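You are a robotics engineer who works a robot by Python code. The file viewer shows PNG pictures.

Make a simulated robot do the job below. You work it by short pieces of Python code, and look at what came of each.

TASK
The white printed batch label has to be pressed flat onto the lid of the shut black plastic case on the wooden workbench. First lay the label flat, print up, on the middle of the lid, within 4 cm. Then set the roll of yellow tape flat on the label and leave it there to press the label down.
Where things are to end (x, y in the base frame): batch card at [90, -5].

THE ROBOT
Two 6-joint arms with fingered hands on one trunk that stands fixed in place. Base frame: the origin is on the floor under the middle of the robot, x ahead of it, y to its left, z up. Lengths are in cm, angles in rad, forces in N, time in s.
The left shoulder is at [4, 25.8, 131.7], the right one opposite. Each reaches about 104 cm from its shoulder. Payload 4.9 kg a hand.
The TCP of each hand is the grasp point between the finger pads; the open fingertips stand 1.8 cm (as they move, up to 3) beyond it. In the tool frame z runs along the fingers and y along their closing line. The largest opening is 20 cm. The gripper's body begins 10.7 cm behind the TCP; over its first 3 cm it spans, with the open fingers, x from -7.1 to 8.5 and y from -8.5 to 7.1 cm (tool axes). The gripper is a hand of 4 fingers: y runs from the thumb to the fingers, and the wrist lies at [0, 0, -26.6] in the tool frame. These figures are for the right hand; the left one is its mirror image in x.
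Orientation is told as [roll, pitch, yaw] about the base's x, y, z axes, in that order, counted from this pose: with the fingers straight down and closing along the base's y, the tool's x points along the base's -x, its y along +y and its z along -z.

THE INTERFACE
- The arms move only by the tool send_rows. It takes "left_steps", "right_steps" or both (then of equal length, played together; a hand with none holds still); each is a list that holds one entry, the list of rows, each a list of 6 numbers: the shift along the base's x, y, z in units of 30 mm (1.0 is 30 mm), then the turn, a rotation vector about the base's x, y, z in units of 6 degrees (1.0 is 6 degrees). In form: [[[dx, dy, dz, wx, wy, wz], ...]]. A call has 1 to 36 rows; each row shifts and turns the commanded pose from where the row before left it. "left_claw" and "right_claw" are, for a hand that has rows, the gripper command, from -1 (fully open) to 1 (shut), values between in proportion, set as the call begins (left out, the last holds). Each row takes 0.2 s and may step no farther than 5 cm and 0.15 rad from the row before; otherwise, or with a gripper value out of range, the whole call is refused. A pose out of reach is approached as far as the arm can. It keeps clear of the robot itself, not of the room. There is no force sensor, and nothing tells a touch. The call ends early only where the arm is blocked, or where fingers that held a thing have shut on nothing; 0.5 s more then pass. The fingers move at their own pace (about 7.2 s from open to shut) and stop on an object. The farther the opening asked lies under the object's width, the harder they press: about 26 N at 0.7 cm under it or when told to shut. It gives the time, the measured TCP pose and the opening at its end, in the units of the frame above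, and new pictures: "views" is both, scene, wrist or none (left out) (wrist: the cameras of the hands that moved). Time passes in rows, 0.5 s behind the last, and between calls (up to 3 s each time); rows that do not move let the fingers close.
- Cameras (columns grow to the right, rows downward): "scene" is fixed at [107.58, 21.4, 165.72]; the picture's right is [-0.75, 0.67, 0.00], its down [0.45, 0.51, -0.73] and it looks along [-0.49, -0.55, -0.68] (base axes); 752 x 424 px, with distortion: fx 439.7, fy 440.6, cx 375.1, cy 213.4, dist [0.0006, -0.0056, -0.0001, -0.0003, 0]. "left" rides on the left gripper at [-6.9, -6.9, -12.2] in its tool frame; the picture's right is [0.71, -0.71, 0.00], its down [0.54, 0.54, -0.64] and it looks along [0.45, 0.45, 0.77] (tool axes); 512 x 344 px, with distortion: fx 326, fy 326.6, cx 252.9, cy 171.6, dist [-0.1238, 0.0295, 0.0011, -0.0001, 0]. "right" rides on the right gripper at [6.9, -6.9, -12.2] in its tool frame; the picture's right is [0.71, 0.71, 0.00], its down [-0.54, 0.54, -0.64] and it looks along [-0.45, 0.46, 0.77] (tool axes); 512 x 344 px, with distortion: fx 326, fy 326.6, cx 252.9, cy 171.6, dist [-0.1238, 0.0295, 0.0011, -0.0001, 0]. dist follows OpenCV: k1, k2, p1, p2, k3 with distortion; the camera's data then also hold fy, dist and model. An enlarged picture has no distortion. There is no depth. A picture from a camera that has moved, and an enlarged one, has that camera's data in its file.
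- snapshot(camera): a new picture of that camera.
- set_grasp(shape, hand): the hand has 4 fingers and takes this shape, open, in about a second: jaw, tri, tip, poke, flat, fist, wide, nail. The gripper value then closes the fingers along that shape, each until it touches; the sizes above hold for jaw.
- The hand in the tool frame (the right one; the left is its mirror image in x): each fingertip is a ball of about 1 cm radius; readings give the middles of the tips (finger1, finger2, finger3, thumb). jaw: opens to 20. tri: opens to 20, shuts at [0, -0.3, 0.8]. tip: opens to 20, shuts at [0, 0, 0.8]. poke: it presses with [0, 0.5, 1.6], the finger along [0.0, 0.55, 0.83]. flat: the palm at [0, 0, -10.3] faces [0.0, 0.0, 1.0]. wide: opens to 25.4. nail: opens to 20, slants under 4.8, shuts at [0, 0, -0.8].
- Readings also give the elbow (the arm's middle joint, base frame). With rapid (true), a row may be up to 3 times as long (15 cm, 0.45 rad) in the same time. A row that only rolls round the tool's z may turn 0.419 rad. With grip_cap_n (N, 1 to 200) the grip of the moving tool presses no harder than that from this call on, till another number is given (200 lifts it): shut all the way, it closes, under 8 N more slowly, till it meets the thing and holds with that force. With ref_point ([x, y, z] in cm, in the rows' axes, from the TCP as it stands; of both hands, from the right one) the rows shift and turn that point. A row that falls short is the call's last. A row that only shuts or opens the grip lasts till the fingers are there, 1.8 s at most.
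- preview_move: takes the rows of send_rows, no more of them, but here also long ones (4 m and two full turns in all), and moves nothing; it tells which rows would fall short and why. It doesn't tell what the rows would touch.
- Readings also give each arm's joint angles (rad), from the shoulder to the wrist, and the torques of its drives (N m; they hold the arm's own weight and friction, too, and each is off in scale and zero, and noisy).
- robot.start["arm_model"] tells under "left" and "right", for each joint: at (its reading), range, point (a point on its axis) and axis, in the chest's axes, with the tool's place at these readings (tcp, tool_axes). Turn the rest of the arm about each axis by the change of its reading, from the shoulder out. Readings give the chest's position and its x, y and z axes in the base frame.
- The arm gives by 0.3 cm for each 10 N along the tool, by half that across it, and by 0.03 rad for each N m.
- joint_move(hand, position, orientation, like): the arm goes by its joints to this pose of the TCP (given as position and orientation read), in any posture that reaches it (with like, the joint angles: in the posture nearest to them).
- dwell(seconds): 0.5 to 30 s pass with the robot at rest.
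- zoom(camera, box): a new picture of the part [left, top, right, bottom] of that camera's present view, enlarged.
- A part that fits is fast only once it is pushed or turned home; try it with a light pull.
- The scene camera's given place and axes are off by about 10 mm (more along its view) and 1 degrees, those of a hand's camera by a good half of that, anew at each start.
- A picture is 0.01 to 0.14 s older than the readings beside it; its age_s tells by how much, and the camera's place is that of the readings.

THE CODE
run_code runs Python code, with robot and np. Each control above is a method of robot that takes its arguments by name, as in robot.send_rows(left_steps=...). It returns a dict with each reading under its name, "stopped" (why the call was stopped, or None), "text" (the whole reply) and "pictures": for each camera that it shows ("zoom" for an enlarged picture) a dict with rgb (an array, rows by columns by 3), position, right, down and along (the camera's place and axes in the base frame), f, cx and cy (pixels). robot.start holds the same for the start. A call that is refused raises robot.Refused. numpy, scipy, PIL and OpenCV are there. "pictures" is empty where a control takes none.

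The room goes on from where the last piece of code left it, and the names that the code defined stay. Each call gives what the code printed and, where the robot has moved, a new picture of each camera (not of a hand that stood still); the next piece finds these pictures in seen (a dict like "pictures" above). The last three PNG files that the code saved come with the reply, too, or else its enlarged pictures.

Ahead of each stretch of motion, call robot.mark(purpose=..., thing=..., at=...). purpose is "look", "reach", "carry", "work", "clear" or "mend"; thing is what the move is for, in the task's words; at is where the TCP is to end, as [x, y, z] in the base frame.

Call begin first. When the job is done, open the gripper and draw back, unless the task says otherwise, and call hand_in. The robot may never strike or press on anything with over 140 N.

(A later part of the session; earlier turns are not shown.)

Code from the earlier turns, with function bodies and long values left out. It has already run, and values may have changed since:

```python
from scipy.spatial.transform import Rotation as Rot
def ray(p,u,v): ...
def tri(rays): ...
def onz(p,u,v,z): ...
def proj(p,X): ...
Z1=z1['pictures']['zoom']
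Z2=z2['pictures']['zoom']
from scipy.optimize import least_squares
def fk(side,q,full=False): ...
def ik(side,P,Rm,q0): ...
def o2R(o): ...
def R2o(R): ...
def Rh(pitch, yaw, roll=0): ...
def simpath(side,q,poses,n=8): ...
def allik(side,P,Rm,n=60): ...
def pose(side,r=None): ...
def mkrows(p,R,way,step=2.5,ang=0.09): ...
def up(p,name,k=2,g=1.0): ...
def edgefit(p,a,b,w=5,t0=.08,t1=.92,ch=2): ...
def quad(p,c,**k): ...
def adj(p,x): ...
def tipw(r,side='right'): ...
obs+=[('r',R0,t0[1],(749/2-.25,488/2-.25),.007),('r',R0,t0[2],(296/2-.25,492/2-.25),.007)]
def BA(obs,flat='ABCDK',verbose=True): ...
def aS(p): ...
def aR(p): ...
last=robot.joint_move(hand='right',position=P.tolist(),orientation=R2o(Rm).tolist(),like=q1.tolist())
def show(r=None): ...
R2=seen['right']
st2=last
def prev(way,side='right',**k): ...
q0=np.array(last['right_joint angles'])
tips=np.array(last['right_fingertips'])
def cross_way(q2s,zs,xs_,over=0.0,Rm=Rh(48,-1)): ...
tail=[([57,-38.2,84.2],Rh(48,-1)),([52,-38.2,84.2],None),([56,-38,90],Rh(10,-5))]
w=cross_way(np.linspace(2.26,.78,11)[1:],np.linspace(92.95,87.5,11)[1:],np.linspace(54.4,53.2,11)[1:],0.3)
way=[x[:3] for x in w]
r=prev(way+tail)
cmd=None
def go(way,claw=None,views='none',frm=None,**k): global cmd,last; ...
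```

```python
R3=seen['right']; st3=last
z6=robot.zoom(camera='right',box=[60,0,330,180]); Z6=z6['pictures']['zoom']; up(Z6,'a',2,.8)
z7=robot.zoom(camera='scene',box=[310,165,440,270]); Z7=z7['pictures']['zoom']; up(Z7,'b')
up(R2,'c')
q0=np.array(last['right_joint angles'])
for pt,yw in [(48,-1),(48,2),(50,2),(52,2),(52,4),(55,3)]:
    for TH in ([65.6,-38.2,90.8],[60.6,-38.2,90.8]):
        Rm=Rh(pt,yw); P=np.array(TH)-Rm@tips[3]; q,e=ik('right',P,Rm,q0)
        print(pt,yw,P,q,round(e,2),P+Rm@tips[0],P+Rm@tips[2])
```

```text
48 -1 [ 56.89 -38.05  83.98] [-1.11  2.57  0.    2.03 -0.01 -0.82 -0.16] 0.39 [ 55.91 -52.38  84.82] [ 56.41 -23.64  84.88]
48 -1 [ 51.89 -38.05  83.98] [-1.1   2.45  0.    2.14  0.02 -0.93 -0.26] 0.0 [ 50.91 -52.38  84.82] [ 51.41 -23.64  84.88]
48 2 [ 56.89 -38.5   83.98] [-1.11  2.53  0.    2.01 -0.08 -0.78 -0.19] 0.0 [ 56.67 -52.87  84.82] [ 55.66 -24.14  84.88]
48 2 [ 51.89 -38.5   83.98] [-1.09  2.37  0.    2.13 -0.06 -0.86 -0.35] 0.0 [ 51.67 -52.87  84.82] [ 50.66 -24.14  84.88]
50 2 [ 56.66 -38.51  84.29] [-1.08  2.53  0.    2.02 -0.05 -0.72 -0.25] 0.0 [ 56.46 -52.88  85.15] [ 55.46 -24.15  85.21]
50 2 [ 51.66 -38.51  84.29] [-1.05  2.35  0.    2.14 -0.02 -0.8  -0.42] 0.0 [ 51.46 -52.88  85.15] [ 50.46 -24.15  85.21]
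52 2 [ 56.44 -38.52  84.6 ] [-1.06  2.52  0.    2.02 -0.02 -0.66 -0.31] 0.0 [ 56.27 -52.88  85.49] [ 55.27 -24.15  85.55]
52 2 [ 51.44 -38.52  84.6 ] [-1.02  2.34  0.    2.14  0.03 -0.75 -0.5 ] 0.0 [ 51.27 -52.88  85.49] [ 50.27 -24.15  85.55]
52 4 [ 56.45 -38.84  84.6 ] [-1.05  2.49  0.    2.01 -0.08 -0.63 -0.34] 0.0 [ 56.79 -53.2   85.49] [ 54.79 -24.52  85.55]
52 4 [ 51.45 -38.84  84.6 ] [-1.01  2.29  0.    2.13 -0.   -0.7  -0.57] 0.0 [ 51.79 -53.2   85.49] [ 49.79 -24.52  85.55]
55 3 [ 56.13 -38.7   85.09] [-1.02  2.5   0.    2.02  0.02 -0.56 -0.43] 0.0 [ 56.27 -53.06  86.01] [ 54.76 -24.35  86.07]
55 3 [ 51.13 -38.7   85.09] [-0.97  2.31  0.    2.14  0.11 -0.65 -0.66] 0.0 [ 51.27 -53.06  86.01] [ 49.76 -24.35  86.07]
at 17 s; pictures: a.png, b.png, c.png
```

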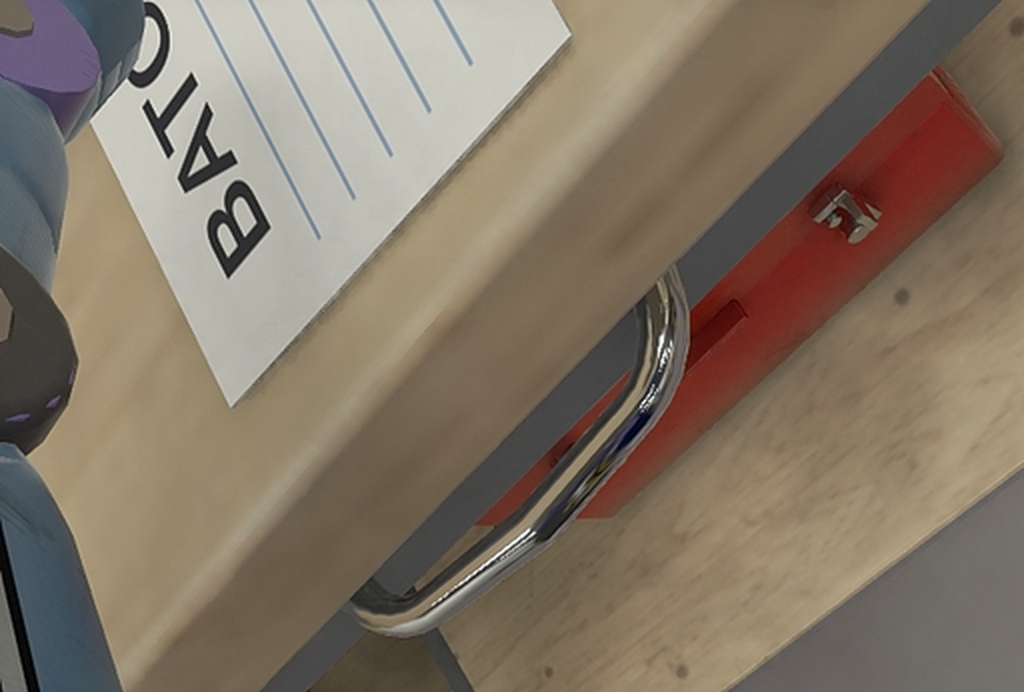

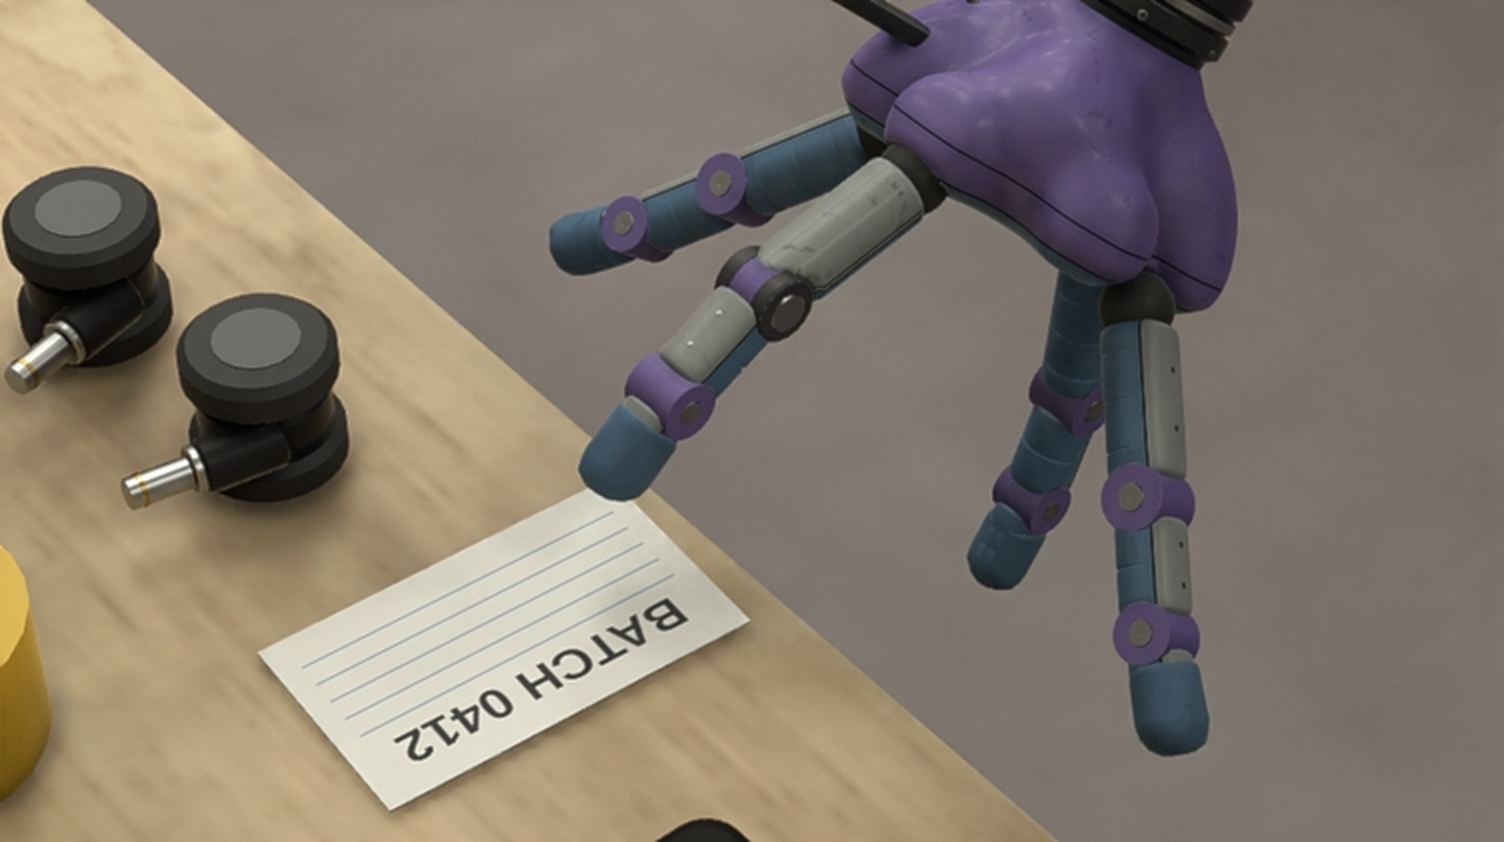

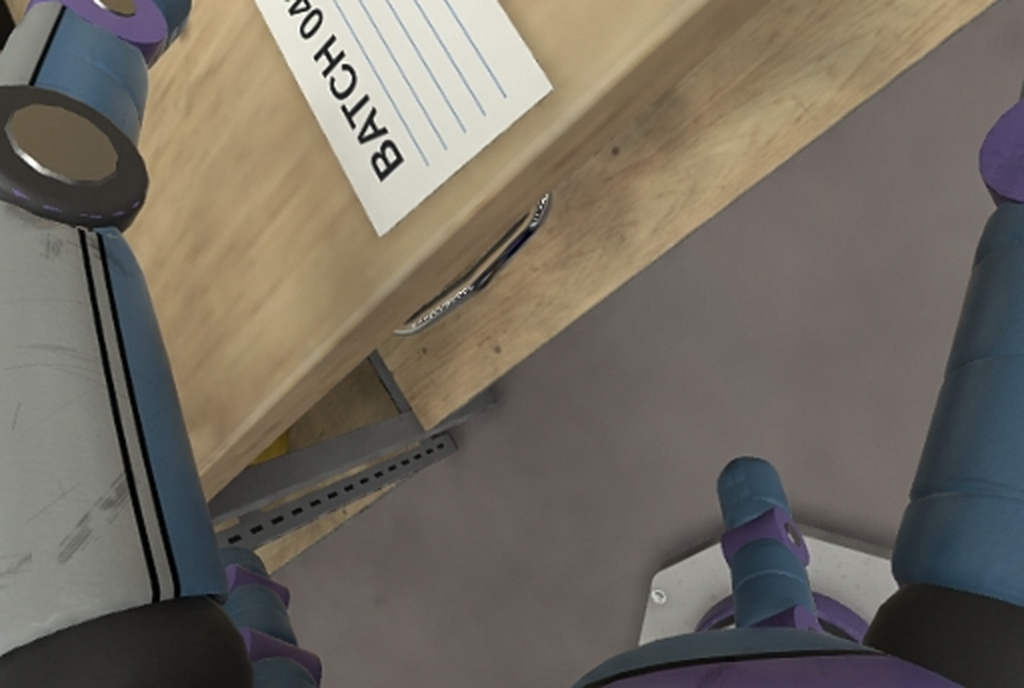

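```python
def h2(u,v): return (u/2-.25,v/2-.25)
def twocorners(p,d0,A,B,c0,**k):
    la=edgefit(p,A,B,**k);lb=edgefit(p,B,c0,**k);ld=edgefit(p,d0,A,**k)
    return [(lambda x:x[:2]/x[2])(np.cross(a,b)) for a,b in [(ld,la),(la,lb)]]
c6=twocorners(Z6,h2(552,0),h2(573,36),h2(232,407),h2(100,140))
cR2=twocorners(R2,h2(499,0),h2(553,88),h2(381,237),h2(256,0),w=3)
print(c6,cR2)
for i,n in enumerate('AB'): obs+=[('r',Z6,n,c6[i],.005),('r',R2,n,cR2[i],.004)]
for Xt,uv in zip(tipw(st3),[(580,242),(997,560),(1170,720),(617,465)]): obs.append(('s',Z7,Xt,h2(*uv),.002))
xs,xr,zt,X=BA(obs)
print(np.linalg.norm(X['A']-X['B']),np.linalg.norm(X['C']-X['B']))
print('handle',tri([ray(aR(Z6),*h2(535,535)),ray(aR(R2),*h2(478,283)),ray(aR(Z2),362,68)]))
print('edge scene',[onz(aS(Z1),u,v,zt) for u,v in [(343,0),(698,308)]])
print('edge wrist',[onz(aR(Z6),*h2(u,v),zt) for u,v in [(700,0),(430,305),(130,670),(722,0),(450,320),(150,680)]])
```

```text
[array([285.12,  16.92]), array([114.75, 203.74])] [array([276.22,  43.51]), array([189.16, 118.34])]
scene [-0.24 -0.89 -2.05 -0.   -0.83 -0.42] [0.49 0.49 0.31 0.26 0.26 0.15]
right [-0.28  0.02 -0.65 -0.04 -0.31  0.4 ] [0.14 0.12 0.13 0.18 0.19 0.26]
z 89.96449525819693 0.1052964705662705 cost 13.142348420062001 53
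A [ 59.96 -41.53  89.98] [0.07 0.08 0.11]
B [ 60.65 -33.93  89.98] [0.07 0.07 0.1 ]
C [ 73.34 -35.06  89.97] [0.08 0.1  0.11]
D [ 72.65 -42.69  89.97] [0.1  0.11 0.11]
K [ 74.36 -31.05  89.93] [0.11 0.12 0.11]
[ 0.2  0.4 -0.1  0.   0.2 -0.5 -0.1  0.2  0.1  0.   0.1 -0.4  0.1  0.1
  0.2 -0.1  0.1 -0.3  0.   0.  -0.  -0.   0.1 -1.   0.5  0.6 -1.  -0.4
 -0.1  0.3 -0.4  0.1 -0.1  0.2  0.2  0.2 -0.5 -0.4 -0.4 -1.   0.9 -0.4
 -0.1 -0.6 -1.2  0.6 -0.1  0.   1.1 -1.  -1.1  1.6  0.7 -0.8 -0.4  1.4
 -0.4  0.7 -0.4 -0.  -0.2  0.4  0.1  0.2]
7.632402540456371 12.742676280480472
handle (array([ 59.92, -31.73,  81.38]), [0.25, 0.14, 0.17])
edge scene [array([ 58.97, -50.51,  89.96]), array([ 59.56, -24.07,  89.96])]
edge wrist [array([ 58.92, -42.86,  89.96]), array([ 59.11, -37.74,  89.96]), array([ 59.1 , -28.98,  89.96]), array([ 58.71, -43.05,  89.96]), array([ 58.73, -37.87,  89.96]), array([ 58.68, -29.31,  89.96])]
at 17 s; pictures: none, as the robot has not moved
```

```python
Rs=Rh(52,3)
def byth(TH,Rm,t=None): return np.array(TH,float)-Rm@(tips[3] if t is None else np.array(t))
way=[(byth([64.6,-38.2,93.2],Rh(51,2)),Rh(51,2),2),(byth([65.7,-38.2,92.0],Rs),Rs,2),(byth([65.7,-38.2,90.85],Rs),Rs,4)]
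r=prev(way); assert 'every row' in r['text']
robot.mark(purpose='reach',thing='batch label',at=[round(float(x),1) for x in way[-1][0]])
go(way)
z7=robot.zoom(camera='scene',box=[310,185,420,275]); Z8=z7['pictures']['zoom']; up(Z8,'b')
```

```text
8 every row is in reach
right fingertips at the last pose, as now bent (base frame): [[56.4, -53.2, 85.6], [48.3, -39.1, 77.4], [55.0, -24.4, 85.7], [65.6, -38.3, 90.9]]
rows 8 cmd [ 56.55 -38.68  84.65] err [0.09 0.26 0.16] [ 0.25 -0.38  0.1 ]
{"right joints allow a turn about the tool's z of": [3.316, -2.618]}
t 18.7 stopped None
right_position [56.64, -38.42, 84.81]
right_orientation [-0.67, -0.004, 1.625]
right_finger_gap 19.98
right_shape tip
right_fingertips [[14.35, -0.02, -1.11], [-0.04, 10.87, 0.78], [-14.4, -0.06, -1.16], [0.03, -11.22, 0.7]]
right_joint angles [-1.056, 2.51, 0.0, 2.018, -0.058, -0.651, -0.309]
right_joint torques [20.34, 5.7, 0.21, 0.72, -0.19, -0.6, -0.03]
right_elbow [31.69, -47.82, 143.63]
right joints allow a turn about the tool's z of [3.316, -2.618]
tips [ 56.74 -52.79  85.64] [ 48.61 -38.79  77.45] [ 55.19 -24.08  85.81] [ 65.86 -37.98  91.23]
at 19 s; pictures: scene, right, b.png
```

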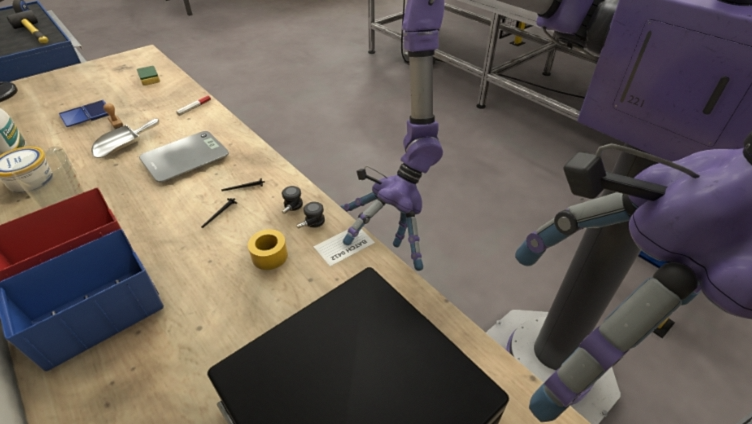

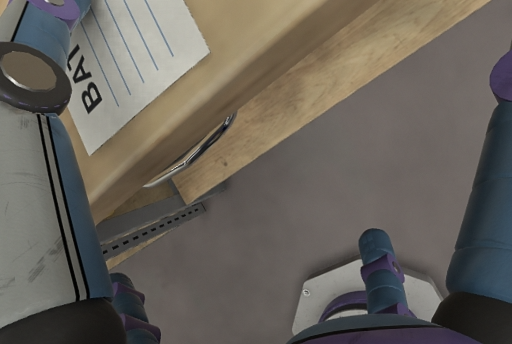

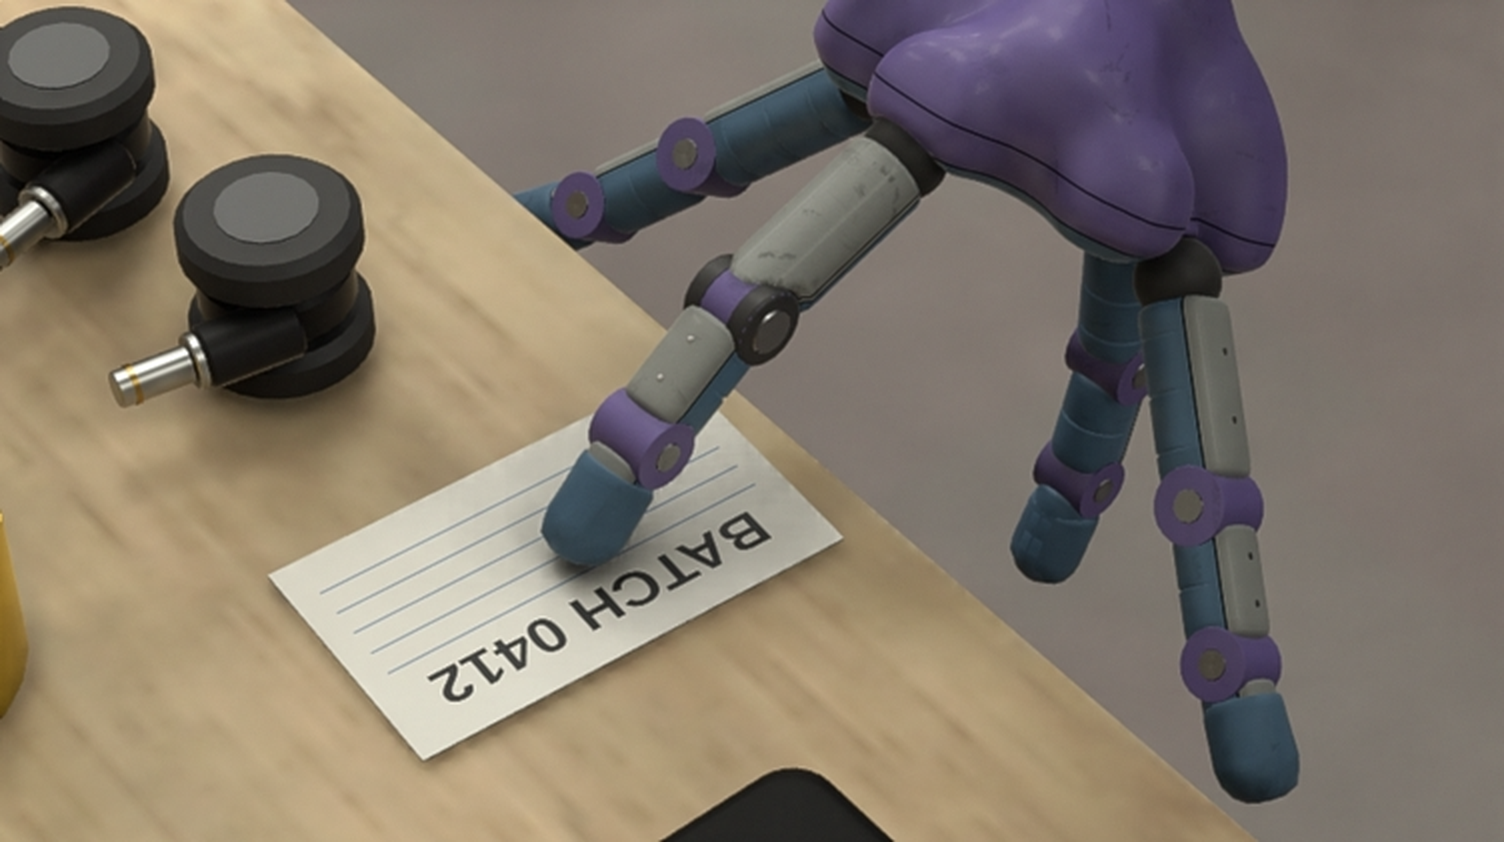

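```python
pc=cmd[0].copy()
way=[(pc+[-0.5,0,-0.03],None,2),(pc+[-4.7,0,-0.05],None,7),(pc+[-5.2,0,-0.05],None,2)]
robot.mark(purpose='work',thing='batch label',at=[round(float(x),1) for x in way[-1][0]])
go(way)
z7=robot.zoom(camera='scene',box=[320,175,430,265]); Z9=z7['pictures']['zoom']; up(Z9,'b')
```

```text
rows 11 cmd [ 51.35 -38.68  84.6 ] err [0.27 0.14 0.25] [ 0.15 -0.72  0.22]
{"right joints allow a turn about the tool's z of": [3.491, -2.443]}
t 21.2 stopped None
right_position [51.62, -38.54, 84.85]
right_orientation [-0.676, -0.002, 1.627]
right_finger_gap 19.92
right_shape tip
right_fingertips [[14.35, -0.02, -1.11], [-0.04, 10.87, 0.78], [-14.4, -0.06, -1.16], [0.04, -10.97, 0.82]]
right_joint angles [-1.023, 2.325, 0.0, 2.14, -0.005, -0.742, -0.506]
right_joint torques [15.16, 6.03, -0.06, 3.03, -0.01, 0.2, 0.0]
right_elbow [27.56, -53.12, 142.09]
right joints allow a turn about the tool's z of [3.491, -2.443]
tips [ 51.75 -52.91  85.7 ] [ 43.64 -38.93  77.44] [ 50.13 -24.2   85.82] [ 60.68 -38.08  91.07]
at 21 s; pictures: scene, right, b.png
```

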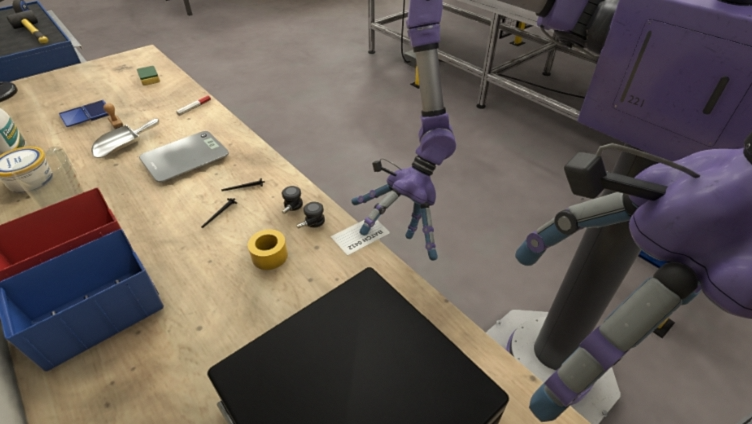

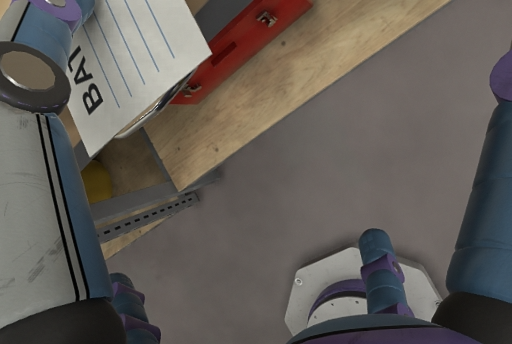

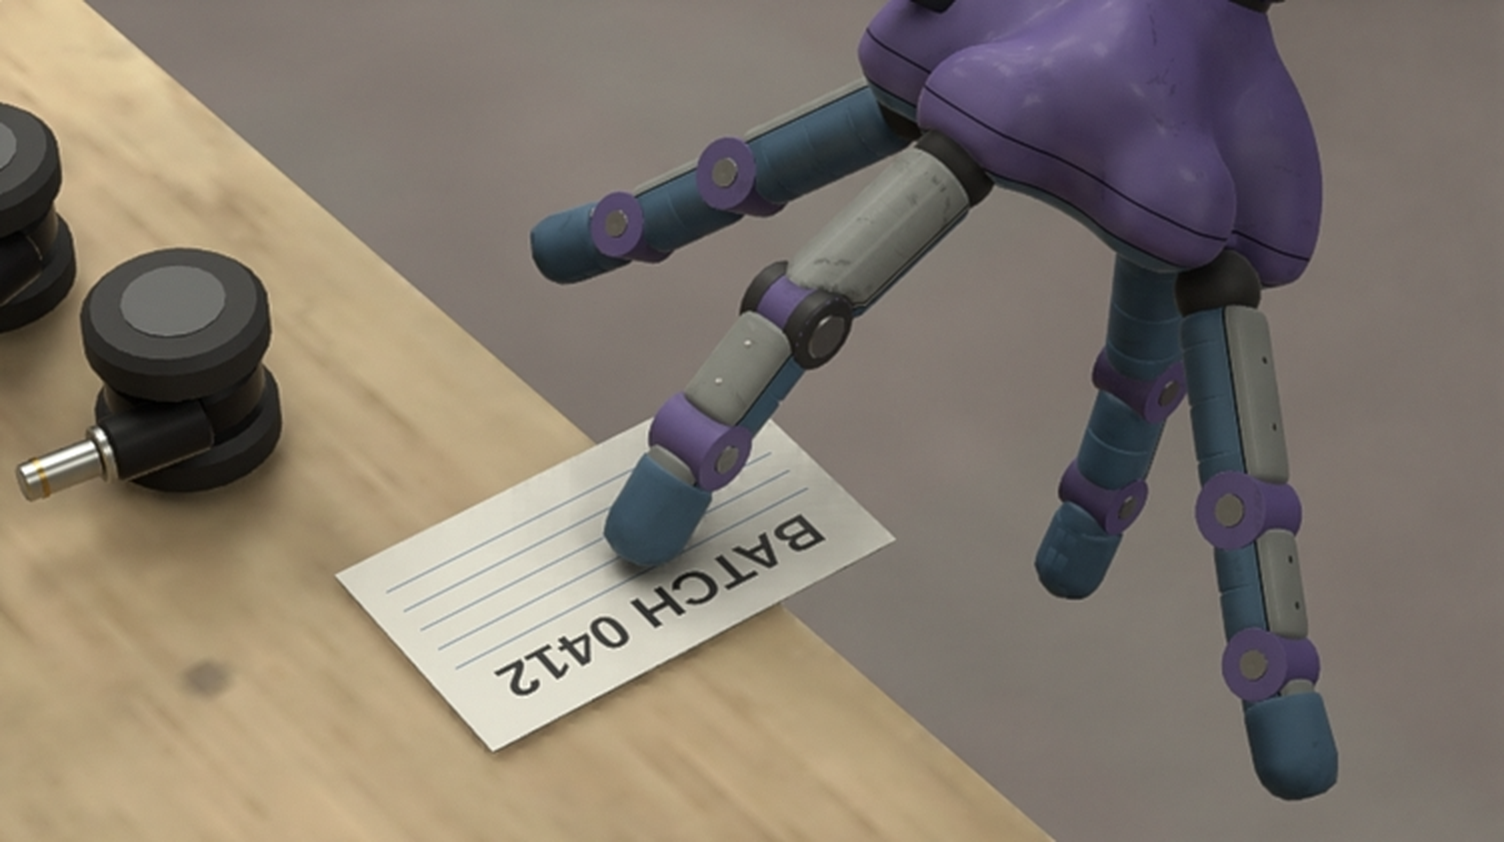

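```python
R4=seen['right']; st4=last
c9=quad(Z9,[h2(730,380),h2(896,539),h2(494,751),h2(335,575)],w=3)
print([onz(aS(Z9),*c,zt) for c in c9])
def handpts():
    pts=[]
    for d,prof in [((0,1),[(5.2,-11.5),(9.3,-5.7),(10.9,-1.9),(11,.8)]),((0,-1),[(5.2,-11.5),(9.3,-5.7),(10.9,-1.9),(11,.8)]),((1,0),[(5.2,-11.5),(10,-6.5),(12.8,-3.4),(14.35,-1.1)]),((-1,0),[(5.2,-11.5),(10,-6.5),(12.8,-3.4),(14.35,-1.1)])]:
        for a,b in zip(prof,prof[1:]):
            for t in np.linspace(0,1,5):
                r_,z=np.array(a)*(1-t)+np.array(b)*t; pts.append([d[0]*r_,d[1]*r_,z])
    return np.array(pts)
HP=handpts()
def dbox(P,lo,hi): return np.linalg.norm(np.maximum(0,np.maximum(np.array(lo)-P,P-np.array(hi))),axis=1).min()
def clear(p,R):
    P=p+HP@R.T
    return np.array([dbox(P,[58.6,-200,78],[120,30,90]),dbox(P,[54.8,-42.8,90],[68,-33.8,90.1]),dbox(P,[64,-62,90],[71,-46.5,95.3])])-1.2
q0=np.array(last['right_joint angles'])
for B,pb,yb in [([49,-38.7,87],50,3),([47,-38.7,87],48,3)]:
  qb,e=ik('right',np.array(B,float),Rh(pb,yb),q0); print('B',B,qb,e)
  for C,pt,yw in [([50,-37.3,90.3],3,-4),([50,-37.3,90.3],10,-4),([50,-37.3,90.3],18,-4),([50,-37.3,88],25,-4)]:
    for q1 in allik('right',C,Rh(pt,yw),30):
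        path=[fk('right',qb+(q1-qb)*k) for k in np.linspace(0,1,21)]
        cl=np.min([clear(*x) for x in path],axis=0); ps=np.array([x[0] for x in path])
        print('   C',C,pt,q1,'clear',cl,'range',ps.min(0),ps.max(0))
```

```text
[array([ 54.85, -41.52,  89.96]), array([ 55.55, -33.91,  89.96]), array([ 68.27, -35.03,  89.96]), array([ 67.57, -42.66,  89.96])]
B [49, -38.7, 87] [-0.89  2.    0.    2.24  0.15 -0.75 -0.94] 2.4839456180330007e-14
   C [50, -37.3, 90.3] 3 [-0.66  0.46  0.    2.05  1.33  0.38  2.03] clear [ 1.22 -0.69  7.45] range [ 43.95 -38.93  82.94] [ 50.15 -30.47  90.77]
   C [50, -37.3, 90.3] 3 [-0.66  0.46  0.    2.05 -1.62 -0.38 -0.92] clear [2.32 2.16 7.86] range [ 49.   -40.57  87.  ] [ 52.12 -37.3   91.78]
   C [50, -37.3, 90.3] 10 [-0.68  0.54  0.    2.14  1.92  0.4   1.5 ] clear [ 1.27 -0.45  7.86] range [ 42.08 -38.8   82.77] [ 50.27 -27.58  92.43]
   C [50, -37.3, 90.3] 10 [-0.68  0.54  0.    2.14 -1.02 -0.4  -1.44] clear [2.32 2.16 8.53] range [ 49.   -39.38  87.  ] [ 50.62 -37.3   90.3 ]
   C [50, -37.3, 90.3] 18 [-0.68  0.65  0.    2.22  2.37  0.55  1.09] clear [ 1.4  -0.4   8.28] range [ 41.01 -38.7   83.1 ] [ 50.9  -25.16  95.13]
   C [50, -37.3, 90.3] 18 [-0.68  0.65  0.    2.22 -0.49 -0.55 -1.77] clear [2.32 2.16 8.95] range [ 49.   -39.05  87.  ] [ 50.  -37.3  90.3]
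   C [50, -37.3, 88] 25 [-0.64  0.66  0.    2.21  2.63  0.63  0.82] clear [ 1.42 -0.52  8.35] range [ 41.17 -38.7   83.24] [ 51.82 -25.15  95.62]
   C [50, -37.3, 88] 25 [-0.64  0.66  0.    2.21 -0.19 -0.63 -2.  ] clear [2.32 2.16 8.52] range [ 49.   -39.94  87.  ] [ 50.  -37.3  88. ]
B [47, -38.7, 87] [-0.78  1.57  0.    2.28  0.3  -0.79 -1.47] 0.041592723055469516
   C [50, -37.3, 90.3] 3 [-0.66  0.46  0.    2.05  1.33  0.38  2.03] clear [ 2.97 -0.44  9.6 ] range [ 44.71 -38.68  84.29] [ 50.31 -28.77  91.11]
   C [50, -37.3, 90.3] 3 [-0.66  0.46  0.    2.05 -1.62 -0.38 -0.92] clear [3.52 2.44 8.6 ] range [ 47.02 -40.76  86.98] [ 51.8  -37.3   92.18]
   C [50, -37.3, 90.3] 10 [-0.68  0.54  0.    2.14  1.92  0.4   1.5 ] clear [ 3.06  0.1  10.09] range [ 43.22 -38.68  84.24] [ 50.47 -25.87  93.23]
   C [50, -37.3, 90.3] 10 [-0.68  0.54  0.    2.14 -1.02 -0.4  -1.44] clear [3.52 2.44 9.54] range [ 47.02 -39.04  86.98] [ 50.61 -37.3   90.54]
   C [50, -37.3, 90.3] 18 [-0.68  0.65  0.    2.22  2.37  0.55  1.09] clear [ 3.17  0.26 10.51] range [ 42.42 -38.68  84.6 ] [ 51.11 -23.6   96.33]
   C [50, -37.3, 90.3] 18 [-0.68  0.65  0.    2.22 -0.49 -0.55 -1.77] clear [ 3.52  2.44 10.33] range [ 47.02 -38.68  86.98] [ 50.  -37.3  90.3]
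   C [50, -37.3, 88] 25 [-0.64  0.66  0.    2.21  2.63  0.63  0.82] clear [3.17 0.17 9.15] range [ 42.51 -38.68  84.72] [ 52.04 -23.46  97.07]
   C [50, -37.3, 88] 25 [-0.64  0.66  0.    2.21 -0.19 -0.63 -2.  ] clear [ 3.52  2.44 10.21] range [ 47.02 -38.68  86.98] [ 50.  -37.3  88. ]
at 21 s; pictures: none, as the robot has not moved
```

```python
IDX=[0,1,3,4,5,6]
def jac(q,wr):
    p,R=fk('right',q);J=np.zeros((6,6))
    for j,i in enumerate(IDX):
        d=q.copy();d[i]+=1e-5;p2,R2_=fk('right',d)
        J[:,j]=np.r_[(p2-p)/100,wr*Rot.from_matrix(R2_@R.T).as_rotvec()]/1e-5
    return J
def dls(q,p,R,way,lam,wr,it,off=0):
    out=[];q=q.copy()
    for w_ in way:
        P=np.array(w_[0],float);Rm=w_[1];n=2*w_[2];rv=Rot.from_matrix(Rm@R.T).as_rotvec()
        for k in range(1,n+1):
            Pt=p+(P-p)*k/n+[0,off,0];Rt=Rot.from_rotvec(rv*k/n).as_matrix()@R
            for _ in range(it):
                a,b=fk('right',q);e=np.r_[(Pt-a)/100,wr*Rot.from_matrix(Rt@b.T).as_rotvec()];J=jac(q,wr)
                dq=J.T@np.linalg.solve(J@J.T+lam**2*np.eye(6),e); q[IDX]+=dq*min(1,.2/max(abs(dq).max(),1e-9))
        out.append(q[1]);p,R=P,Rm
    return np.array(out)
def bway(specs,q):
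    way=[]
    for q2,x,z,pt,yw,over in specs:
        Rm=Rh(pt,yw)
        def f(v):
            p,R=fk('right',np.array([v[0],q2,0,*v[1:]]))
            return np.r_[p[0]-x,p[2]-z,30*Rot.from_matrix(R@Rm.T).as_rotvec()]
        v=least_squares(f,q[[0,3,4,5,6]]).x; q=np.array([v[0],q2,0,*v[1:]])
        p=fk('right',q)[0]-[0,over,0]; way.append((p,Rm,1)); print(p,q,clear(p,Rm),p+Rm@tips[3])
    return way
specs=[(2.22,50.6,86.2,52,3,0),(2.08,49.4,87.0,51.5,3,0),(1.93,48.4,87.5,50.5,2.5,.1),(1.78,47.7,87.9,49,2,.3),(1.65,47.4,88.2,47,1.5,.6),(1.57,47.2,88.4,44.5,1,.9),(1.52,47.1,88.6,41.5,.5,1.0),(1.46,47.1,88.8,38,0,.9),(1.38,47.2,89,34.5,-.5,.7),(1.27,47.4,89.2,31,-1,.4),(1.14,47.8,89.4,27.5,-1.5,.2),(1.0,48.3,89.6,24,-2,0),(.86,48.9,89.8,21,-2.5,0),(.73,49.6,90,18,-3,0),(.62,50.4,90.2,15,-3.5,0)]
wayB=bway(specs,q0)
q2s=np.array(st2['right_joint angles']); q0_=q0; q0=q2s
old=[x[:3] for x in cross_way(np.linspace(2.26,.78,11)[1:],np.linspace(92.95,87.5,11)[1:],np.linspace(54.4,53.2,11)[1:],0.3)]; q0=q0_
for lam,wr,it in [(.05,.3,1),(.05,.3,5),(.02,.3,3),(.05,1,10),(.01,.3,10)]:
    print(lam,wr,it,'old',dls(q2s,*fk('right',q2s),old,lam,wr,it)); print('      new',dls(q0,*fk('right',q0),wayB,lam,wr,it))
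```

```text
[ 50.6  -38.45  86.2 ] [-0.95  2.22  0.    2.19  0.1  -0.72 -0.71] [1.14 1.04 8.33] [ 59.75 -37.97  92.4 ]
[ 49.4  -38.49  87.  ] [-0.89  2.08  0.    2.23  0.17 -0.73 -0.9 ] [2.02 1.92 8.91] [ 58.5  -38.02  93.28]
[ 48.4  -38.64  87.5 ] [-0.85  1.93  0.    2.26  0.23 -0.76 -1.07] [2.86 2.58 9.37] [ 57.39 -38.25  93.94]
[ 47.7  -38.69  87.9 ] [-0.81  1.78  0.    2.29  0.27 -0.8  -1.22] [3.77 3.21 9.83] [ 56.53 -38.39  94.57]
[ 47.4  -38.83  88.2 ] [-0.79  1.65  0.    2.31  0.26 -0.84 -1.32] [ 4.55  3.82 10.05] [ 55.99 -38.61  95.17]
[ 47.2  -38.94  88.4 ] [-0.79  1.57  0.    2.32  0.2  -0.86 -1.34] [ 5.29  4.39 10.29] [ 55.48 -38.79  95.74]
[ 47.1  -39.01  88.6 ] [-0.81  1.52  0.    2.33  0.1  -0.87 -1.3 ] [ 6.07  5.01 10.61] [ 54.98 -38.94  96.36]
[ 47.1  -39.13  88.8 ] [-0.83  1.46  0.    2.32 -0.02 -0.87 -1.27] [ 6.89  5.68 10.94] [ 54.5  -39.13  97.03]
[ 47.2  -39.31  89.  ] [-0.84  1.38  0.    2.31 -0.14 -0.86 -1.26] [ 7.65  6.35 11.23] [ 54.08 -39.37  97.67]
[ 47.4  -39.36  89.2 ] [-0.84  1.27  0.    2.3  -0.24 -0.82 -1.3 ] [ 8.34  6.98 11.56] [ 53.74 -39.47  98.27]
[ 47.8 -39.4  89.4] [-0.81  1.14  0.    2.27 -0.34 -0.76 -1.37] [ 8.92  7.57 11.79] [ 53.57 -39.56  98.84]
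[ 48.3  -39.15  89.6 ] [-0.78  1.    0.    2.25 -0.43 -0.69 -1.45] [ 9.43  8.11 12.13] [ 53.48 -39.33  99.38]
[ 48.9  -38.67  89.8 ] [-0.75  0.86  0.    2.23 -0.49 -0.61 -1.55] [ 8.9   8.56 12.47] [ 53.56 -38.87  99.83]
[ 49.6  -38.03  90.  ] [-0.71  0.73  0.    2.21 -0.57 -0.54 -1.64] [ 8.1   8.97 12.84] [ 53.73 -38.24 100.26]
[ 50.4  -37.44  90.2 ] [-0.67  0.62  0.    2.18 -0.66 -0.47 -1.68] [ 7.2   9.35 13.16] [ 53.98 -37.66 100.67]
0.05 0.3 1 old [2.17 2.06 1.96 1.88 1.82 1.8  1.8  1.85 1.97 2.18]
      new [2.26 2.16 2.05 1.94 1.84 1.74 1.66 1.58 1.51 1.45 1.37 1.26 1.08 0.85
 0.66]
0.05 0.3 5 old [2.12 1.98 1.86 1.75 1.69 1.69 1.77 2.02 2.21 2.36]
      new [2.22 2.09 1.95 1.81 1.69 1.6  1.54 1.5  1.47 1.4  1.23 1.02 0.86 0.73
 0.62]
0.02 0.3 3 old [2.11 1.97 1.82 1.68 1.62 1.64 1.88 2.06 2.21 2.36]
      new [2.22 2.08 1.92 1.75 1.6  1.56 1.55 1.55 1.53 1.43 1.17 1.   0.86 0.73
 0.62]
0.05 1 10 old [2.11 1.97 1.82 1.7  1.64 1.65 1.86 2.06 2.21 2.36]
      new [2.22 2.08 1.93 1.77 1.63 1.56 1.55 1.53 1.51 1.42 1.18 1.   0.86 0.73
 0.62]
0.01 0.3 10 old [2.11 1.96 1.8  1.59 1.57 1.4  1.23 1.08 0.93 0.78]
      new [2.22 2.08 1.92 1.69 1.57 1.57 1.57 1.57 1.57 1.35 1.16 1.   0.86 0.73
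 0.62]
at 21 s; pictures: none, as the robot has not moved
```

```python
way=[(cmd[0]+[0.15,0.05,0.8],Rs,1)]+wayB
robot.mark(purpose='reach',thing='batch label',at=[round(float(x),1) for x in way[-1][0]])
go(way,claw=0.5)
z7=robot.zoom(camera='scene',box=[320,150,490,275]); Z10=z7['pictures']['zoom']; up(Z10,'b')
```

```text
rows 16 cmd [ 50.4  -37.44  90.2 ] err [-2.82 -0.87 -2.06] [ 0.75 31.92  5.05]
{'right hand out of reach, approached as far as the arm can': "row 7 (row 7: the arm can't take that pose from this posture; short by 0.5 cm and 0.052 rad)", "right joints allow a turn about the tool's z of": [4.538, -1.745]}
t 23.2 stopped None
right_position [47.58, -38.31, 88.14]
right_orientation [-0.752, -0.004, 1.599]
right_finger_gap 11.98
right_shape tip
right_fingertips [[14.25, -0.03, -1.02], [0.0, 4.24, 0.86], [-14.17, 0.04, -1.01], [-0.03, -10.82, 0.77]]
right_joint angles [-0.791, 1.651, 0.0, 2.302, 0.257, -0.822, -1.326]
right_joint torques [10.37, 11.73, -0.09, 5.49, -0.86, -0.18, 0.0]
right_elbow [8.42, -62.84, 131.41]
right hand out of reach, approached as far as the arm can row 7 (row 7: the arm can't take that pose from this posture; short by 0.5 cm and 0.052 rad)
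right joints allow a turn about the tool's z of [4.538, -1.745]
tips [ 47.31 -52.58  88.85] [ 45.07 -38.37  84.62] [ 46.46 -24.17  88.91] [ 56.   -38.07  94.97]
at 23 s; pictures: scene, right, b.png
```

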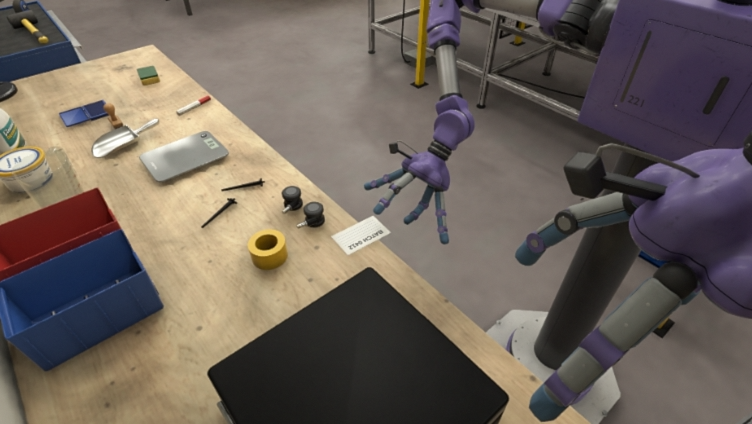

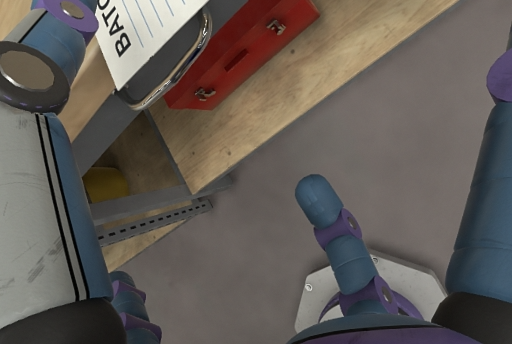

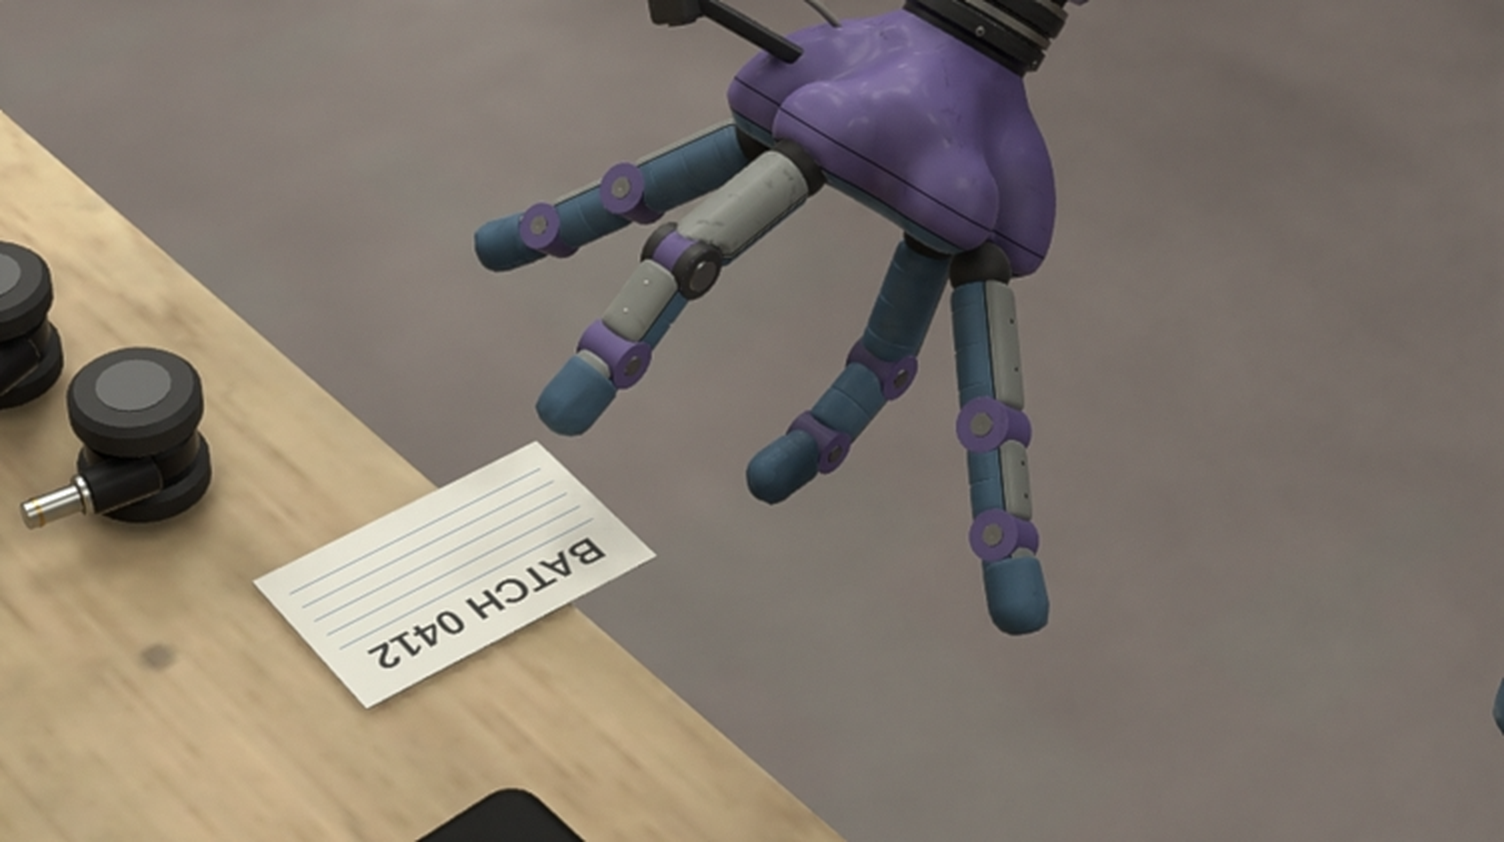

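```python
cmd=None
c10=quad(Z10,[h2(537,441),h2(656,555),h2(366,709),h2(253,581)],w=3)
CC=np.array([onz(aS(Z10),*c,zt) for c in c10]); print(CC)
q0=np.array(last['right_joint angles'])
print('fk vs reading',fk('right',q0)[0]-pose('right')[0])
for ov in (0.15,0.3):
    specs=[(1.6,47.4,88.3,44.5,1,ov),(1.55,47.2,88.5,41.5,.5,ov),(1.5,47.1,88.7,38,0,ov),(1.44,47.1,88.9,34.5,-.5,ov),(1.36,47.3,89.1,31,-1,ov),(1.25,47.6,89.3,27.5,-1.5,ov/2),(1.12,48.0,89.5,24,-2,0),(.98,48.6,89.7,21,-2.5,0),(.84,49.3,89.9,18,-3,0),(.71,50,90.1,15,-3.5,0),(.58,50.8,90.2,12,-4,0)]
    wayB=bway(specs,q0)
    for lam,wr,it in [(.05,.3,1),(.05,.3,5),(.02,.3,3),(.01,.3,10)]:
        print(lam,wr,it,dls(q0,*fk('right',q0),wayB,lam,wr,it))
    prev(wayB+[([56,-37.8,90.3],Rh(2,-4))])
```

```text
[[ 54.74 -41.5   89.96]
 [ 55.44 -33.87  89.96]
 [ 68.17 -35.    89.96]
 [ 67.47 -42.61  89.96]]
fk vs reading [-0.06 -0.04 -0.08]
[ 47.4  -38.45  88.3 ] [-0.8   1.6   0.    2.31  0.18 -0.85 -1.3 ] [ 5.1   4.29 10.48] [ 55.68 -38.31  95.64]
[ 47.2  -38.36  88.5 ] [-0.82  1.55  0.    2.32  0.08 -0.87 -1.26] [ 5.93  4.91 10.95] [ 55.08 -38.29  96.26]
[ 47.1  -38.54  88.7 ] [-0.85  1.5   0.    2.32 -0.04 -0.88 -1.21] [ 6.8   5.58 11.29] [ 54.5  -38.54  96.93]
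[ 47.1  -38.96  88.9 ] [-0.87  1.44  0.    2.31 -0.17 -0.87 -1.17] [ 7.61  6.26 11.49] [ 53.98 -39.02  97.57]
[ 47.3  -39.59  89.1 ] [-0.87  1.36  0.    2.29 -0.28 -0.85 -1.17] [ 8.31  6.9  11.5 ] [ 53.64 -39.7   98.17]
[ 47.6  -40.07  89.3 ] [-0.86  1.25  0.    2.27 -0.39 -0.8  -1.2 ] [ 8.93  7.5  11.59] [ 53.37 -40.22  98.74]
[ 48.  -40.3  89.5] [-0.83  1.12  0.    2.24 -0.5  -0.73 -1.26] [ 9.49  8.06 11.77] [ 53.18 -40.48  99.28]
[ 48.6  -40.12  89.7 ] [-0.79  0.98  0.    2.22 -0.57 -0.66 -1.35] [ 9.2   8.5  11.92] [ 53.26 -40.33  99.73]
[ 49.3  -39.59  89.9 ] [-0.74  0.84  0.    2.19 -0.65 -0.58 -1.44] [ 8.4   8.9  12.18] [ 53.43 -39.81 100.16]
[ 50.   -38.84  90.1 ] [-0.7   0.71  0.    2.17 -0.74 -0.51 -1.51] [ 7.59  9.29 12.6 ] [ 53.58 -39.05 100.57]
[ 50.8  -37.83  90.2 ] [-0.66  0.58  0.    2.14 -0.85 -0.43 -1.56] [ 6.68  9.53 13.1 ] [ 53.83 -38.04 100.84]
0.05 0.3 1 [1.59 1.52 1.45 1.38 1.32 1.26 1.18 1.07 0.92 0.76 0.61]
0.05 0.3 5 [1.59 1.52 1.46 1.41 1.36 1.28 1.14 0.99 0.84 0.71 0.58]
0.02 0.3 3 [1.58 1.52 1.48 1.45 1.4  1.27 1.12 0.98 0.84 0.71 0.58]
0.01 0.3 10 [1.57 1.57 1.56 1.53 1.4  1.26 1.12 0.98 0.84 0.71 0.58]
14 every row is in reach
right fingertips at the last pose, as now bent (base frame): [[53.6, -52.4, 90.4], [56.6, -37.9, 86.8], [55.6, -23.2, 90.3], [56.9, -37.9, 94.2]]
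[ 47.4 -38.6  88.3] [-0.8   1.6   0.    2.31  0.18 -0.85 -1.3 ] [ 5.1   4.29 10.38] [ 55.68 -38.46  95.64]
[ 47.2  -38.51  88.5 ] [-0.82  1.55  0.    2.32  0.08 -0.87 -1.26] [ 5.93  4.91 10.85] [ 55.08 -38.44  96.26]
[ 47.1  -38.69  88.7 ] [-0.85  1.5   0.    2.32 -0.04 -0.88 -1.21] [ 6.8   5.58 11.2 ] [ 54.5  -38.69  96.93]
[ 47.1  -39.11  88.9 ] [-0.87  1.44  0.    2.31 -0.17 -0.87 -1.17] [ 7.61  6.26 11.4 ] [ 53.98 -39.17  97.57]
[ 47.3  -39.74  89.1 ] [-0.87  1.36  0.    2.29 -0.28 -0.85 -1.17] [ 8.31  6.9  11.42] [ 53.64 -39.85  98.17]
[ 47.6  -40.15  89.3 ] [-0.86  1.25  0.    2.27 -0.39 -0.8  -1.2 ] [ 8.93  7.5  11.55] [ 53.37 -40.3   98.74]
[ 48.  -40.3  89.5] [-0.83  1.12  0.    2.24 -0.5  -0.73 -1.26] [ 9.49  8.06 11.77] [ 53.18 -40.48  99.28]
[ 48.6  -40.12  89.7 ] [-0.79  0.98  0.    2.22 -0.57 -0.66 -1.35] [ 9.2   8.5  11.92] [ 53.26 -40.33  99.73]
[ 49.3  -39.59  89.9 ] [-0.74  0.84  0.    2.19 -0.65 -0.58 -1.44] [ 8.4   8.9  12.18] [ 53.43 -39.81 100.16]
[ 50.   -38.84  90.1 ] [-0.7   0.71  0.    2.17 -0.74 -0.51 -1.51] [ 7.59  9.29 12.6 ] [ 53.58 -39.05 100.57]
[ 50.8  -37.83  90.2 ] [-0.66  0.58  0.    2.14 -0.85 -0.43 -1.56] [ 6.68  9.53 13.1 ] [ 53.83 -38.04 100.84]
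0.05 0.3 1 [1.59 1.52 1.45 1.38 1.33 1.27 1.19 1.08 0.93 0.76 0.61]
0.05 0.3 5 [1.59 1.52 1.46 1.42 1.39 1.3  1.15 0.99 0.84 0.71 0.58]
0.02 0.3 3 [1.58 1.53 1.5  1.48 1.44 1.29 1.12 0.98 0.84 0.71 0.58]
0.01 0.3 10 [1.57 1.57 1.57 1.57 1.45 1.27 1.12 0.98 0.84 0.71 0.58]
14 right hand would fall short: row 1, 3 (row 1: the arm can't take that pose from this posture; short by 0.4 cm and 0.035 rad; another posture of the arm reaches the last pose)
right fingertips at the last pose, as now bent (base frame): [[53.6, -52.4, 90.4], [56.6, -38.0, 86.8], [55.6, -23.2, 90.3], [56.9, -38.0, 94.2]]
at 25 s; pictures: scene, right
```

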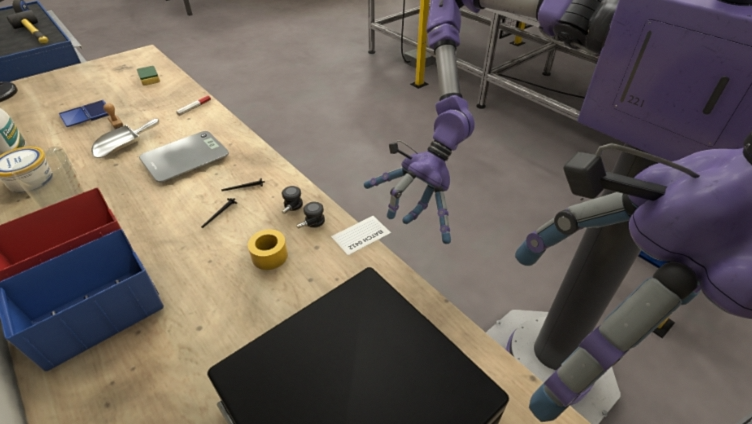

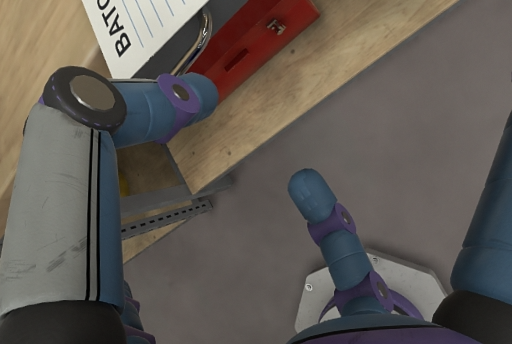

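```python
ov=0.1
specs=[(1.6,47.4,88.3,44.5,1,ov),(1.55,47.2,88.5,41.5,.5,ov),(1.5,47.1,88.7,38,0,ov),(1.44,47.1,88.9,34.5,-.5,ov),(1.36,47.3,89.1,31,-1,ov),(1.25,47.6,89.3,27.5,-1.5,ov/2),(1.12,48.0,89.5,24,-2,0),(.98,48.6,89.7,21,-2.5,0),(.84,49.3,89.9,18,-3,0),(.71,50,90.1,15,-3.5,0),(.58,50.8,90.2,12,-4,0)]
import io,contextlib
with contextlib.redirect_stdout(io.StringIO()): wayB=bway(specs,q0)
r=prev(wayB); assert 'every row' in r['text']
robot.mark(purpose='reach',thing='batch label',at=[round(float(x),1) for x in wayB[-1][0]])
go(wayB)
z7=robot.zoom(camera='scene',box=[320,150,490,275]); Z11=z7['pictures']['zoom']; up(Z11,'b')
```

```text
11 every row is in reach
right fingertips at the last pose, as now bent (base frame): [[48.5, -52.4, 90.5], [50.8, -37.9, 86.6], [50.5, -23.3, 90.4], [52.3, -38.0, 93.9]]
rows 11 cmd [ 50.8  -37.83  90.2 ] err [-0.01  0.08  0.14] [-0.2   1.3   0.23]
{"right joints allow a turn about the tool's z of": [4.538, -1.396]}
t 27.3 stopped None
right_position [50.79, -37.75, 90.34]
right_orientation [-1.339, 0.005, 1.505]
right_finger_gap 4.94
right_shape tip
right_fingertips [[14.67, 0.0, -1.34], [0.06, 3.41, 0.8], [-14.61, -0.02, -1.41], [0.04, -3.5, 0.79]]
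right_joint angles [-0.66, 0.599, 0.0, 2.154, -0.75, -0.449, -1.627]
right_joint torques [2.96, 8.62, 0.11, 14.17, -0.56, 0.26, -0.04]
right_elbow [-12.08, -47.11, 105.34]
right joints allow a turn about the tool's z of [4.538, -1.396]
tips [ 48.52 -52.3   90.72] [ 50.78 -37.83  86.84] [ 50.39 -23.08  90.61] [ 52.36 -37.88  93.57]
at 27 s; pictures: scene, right, b.png
```

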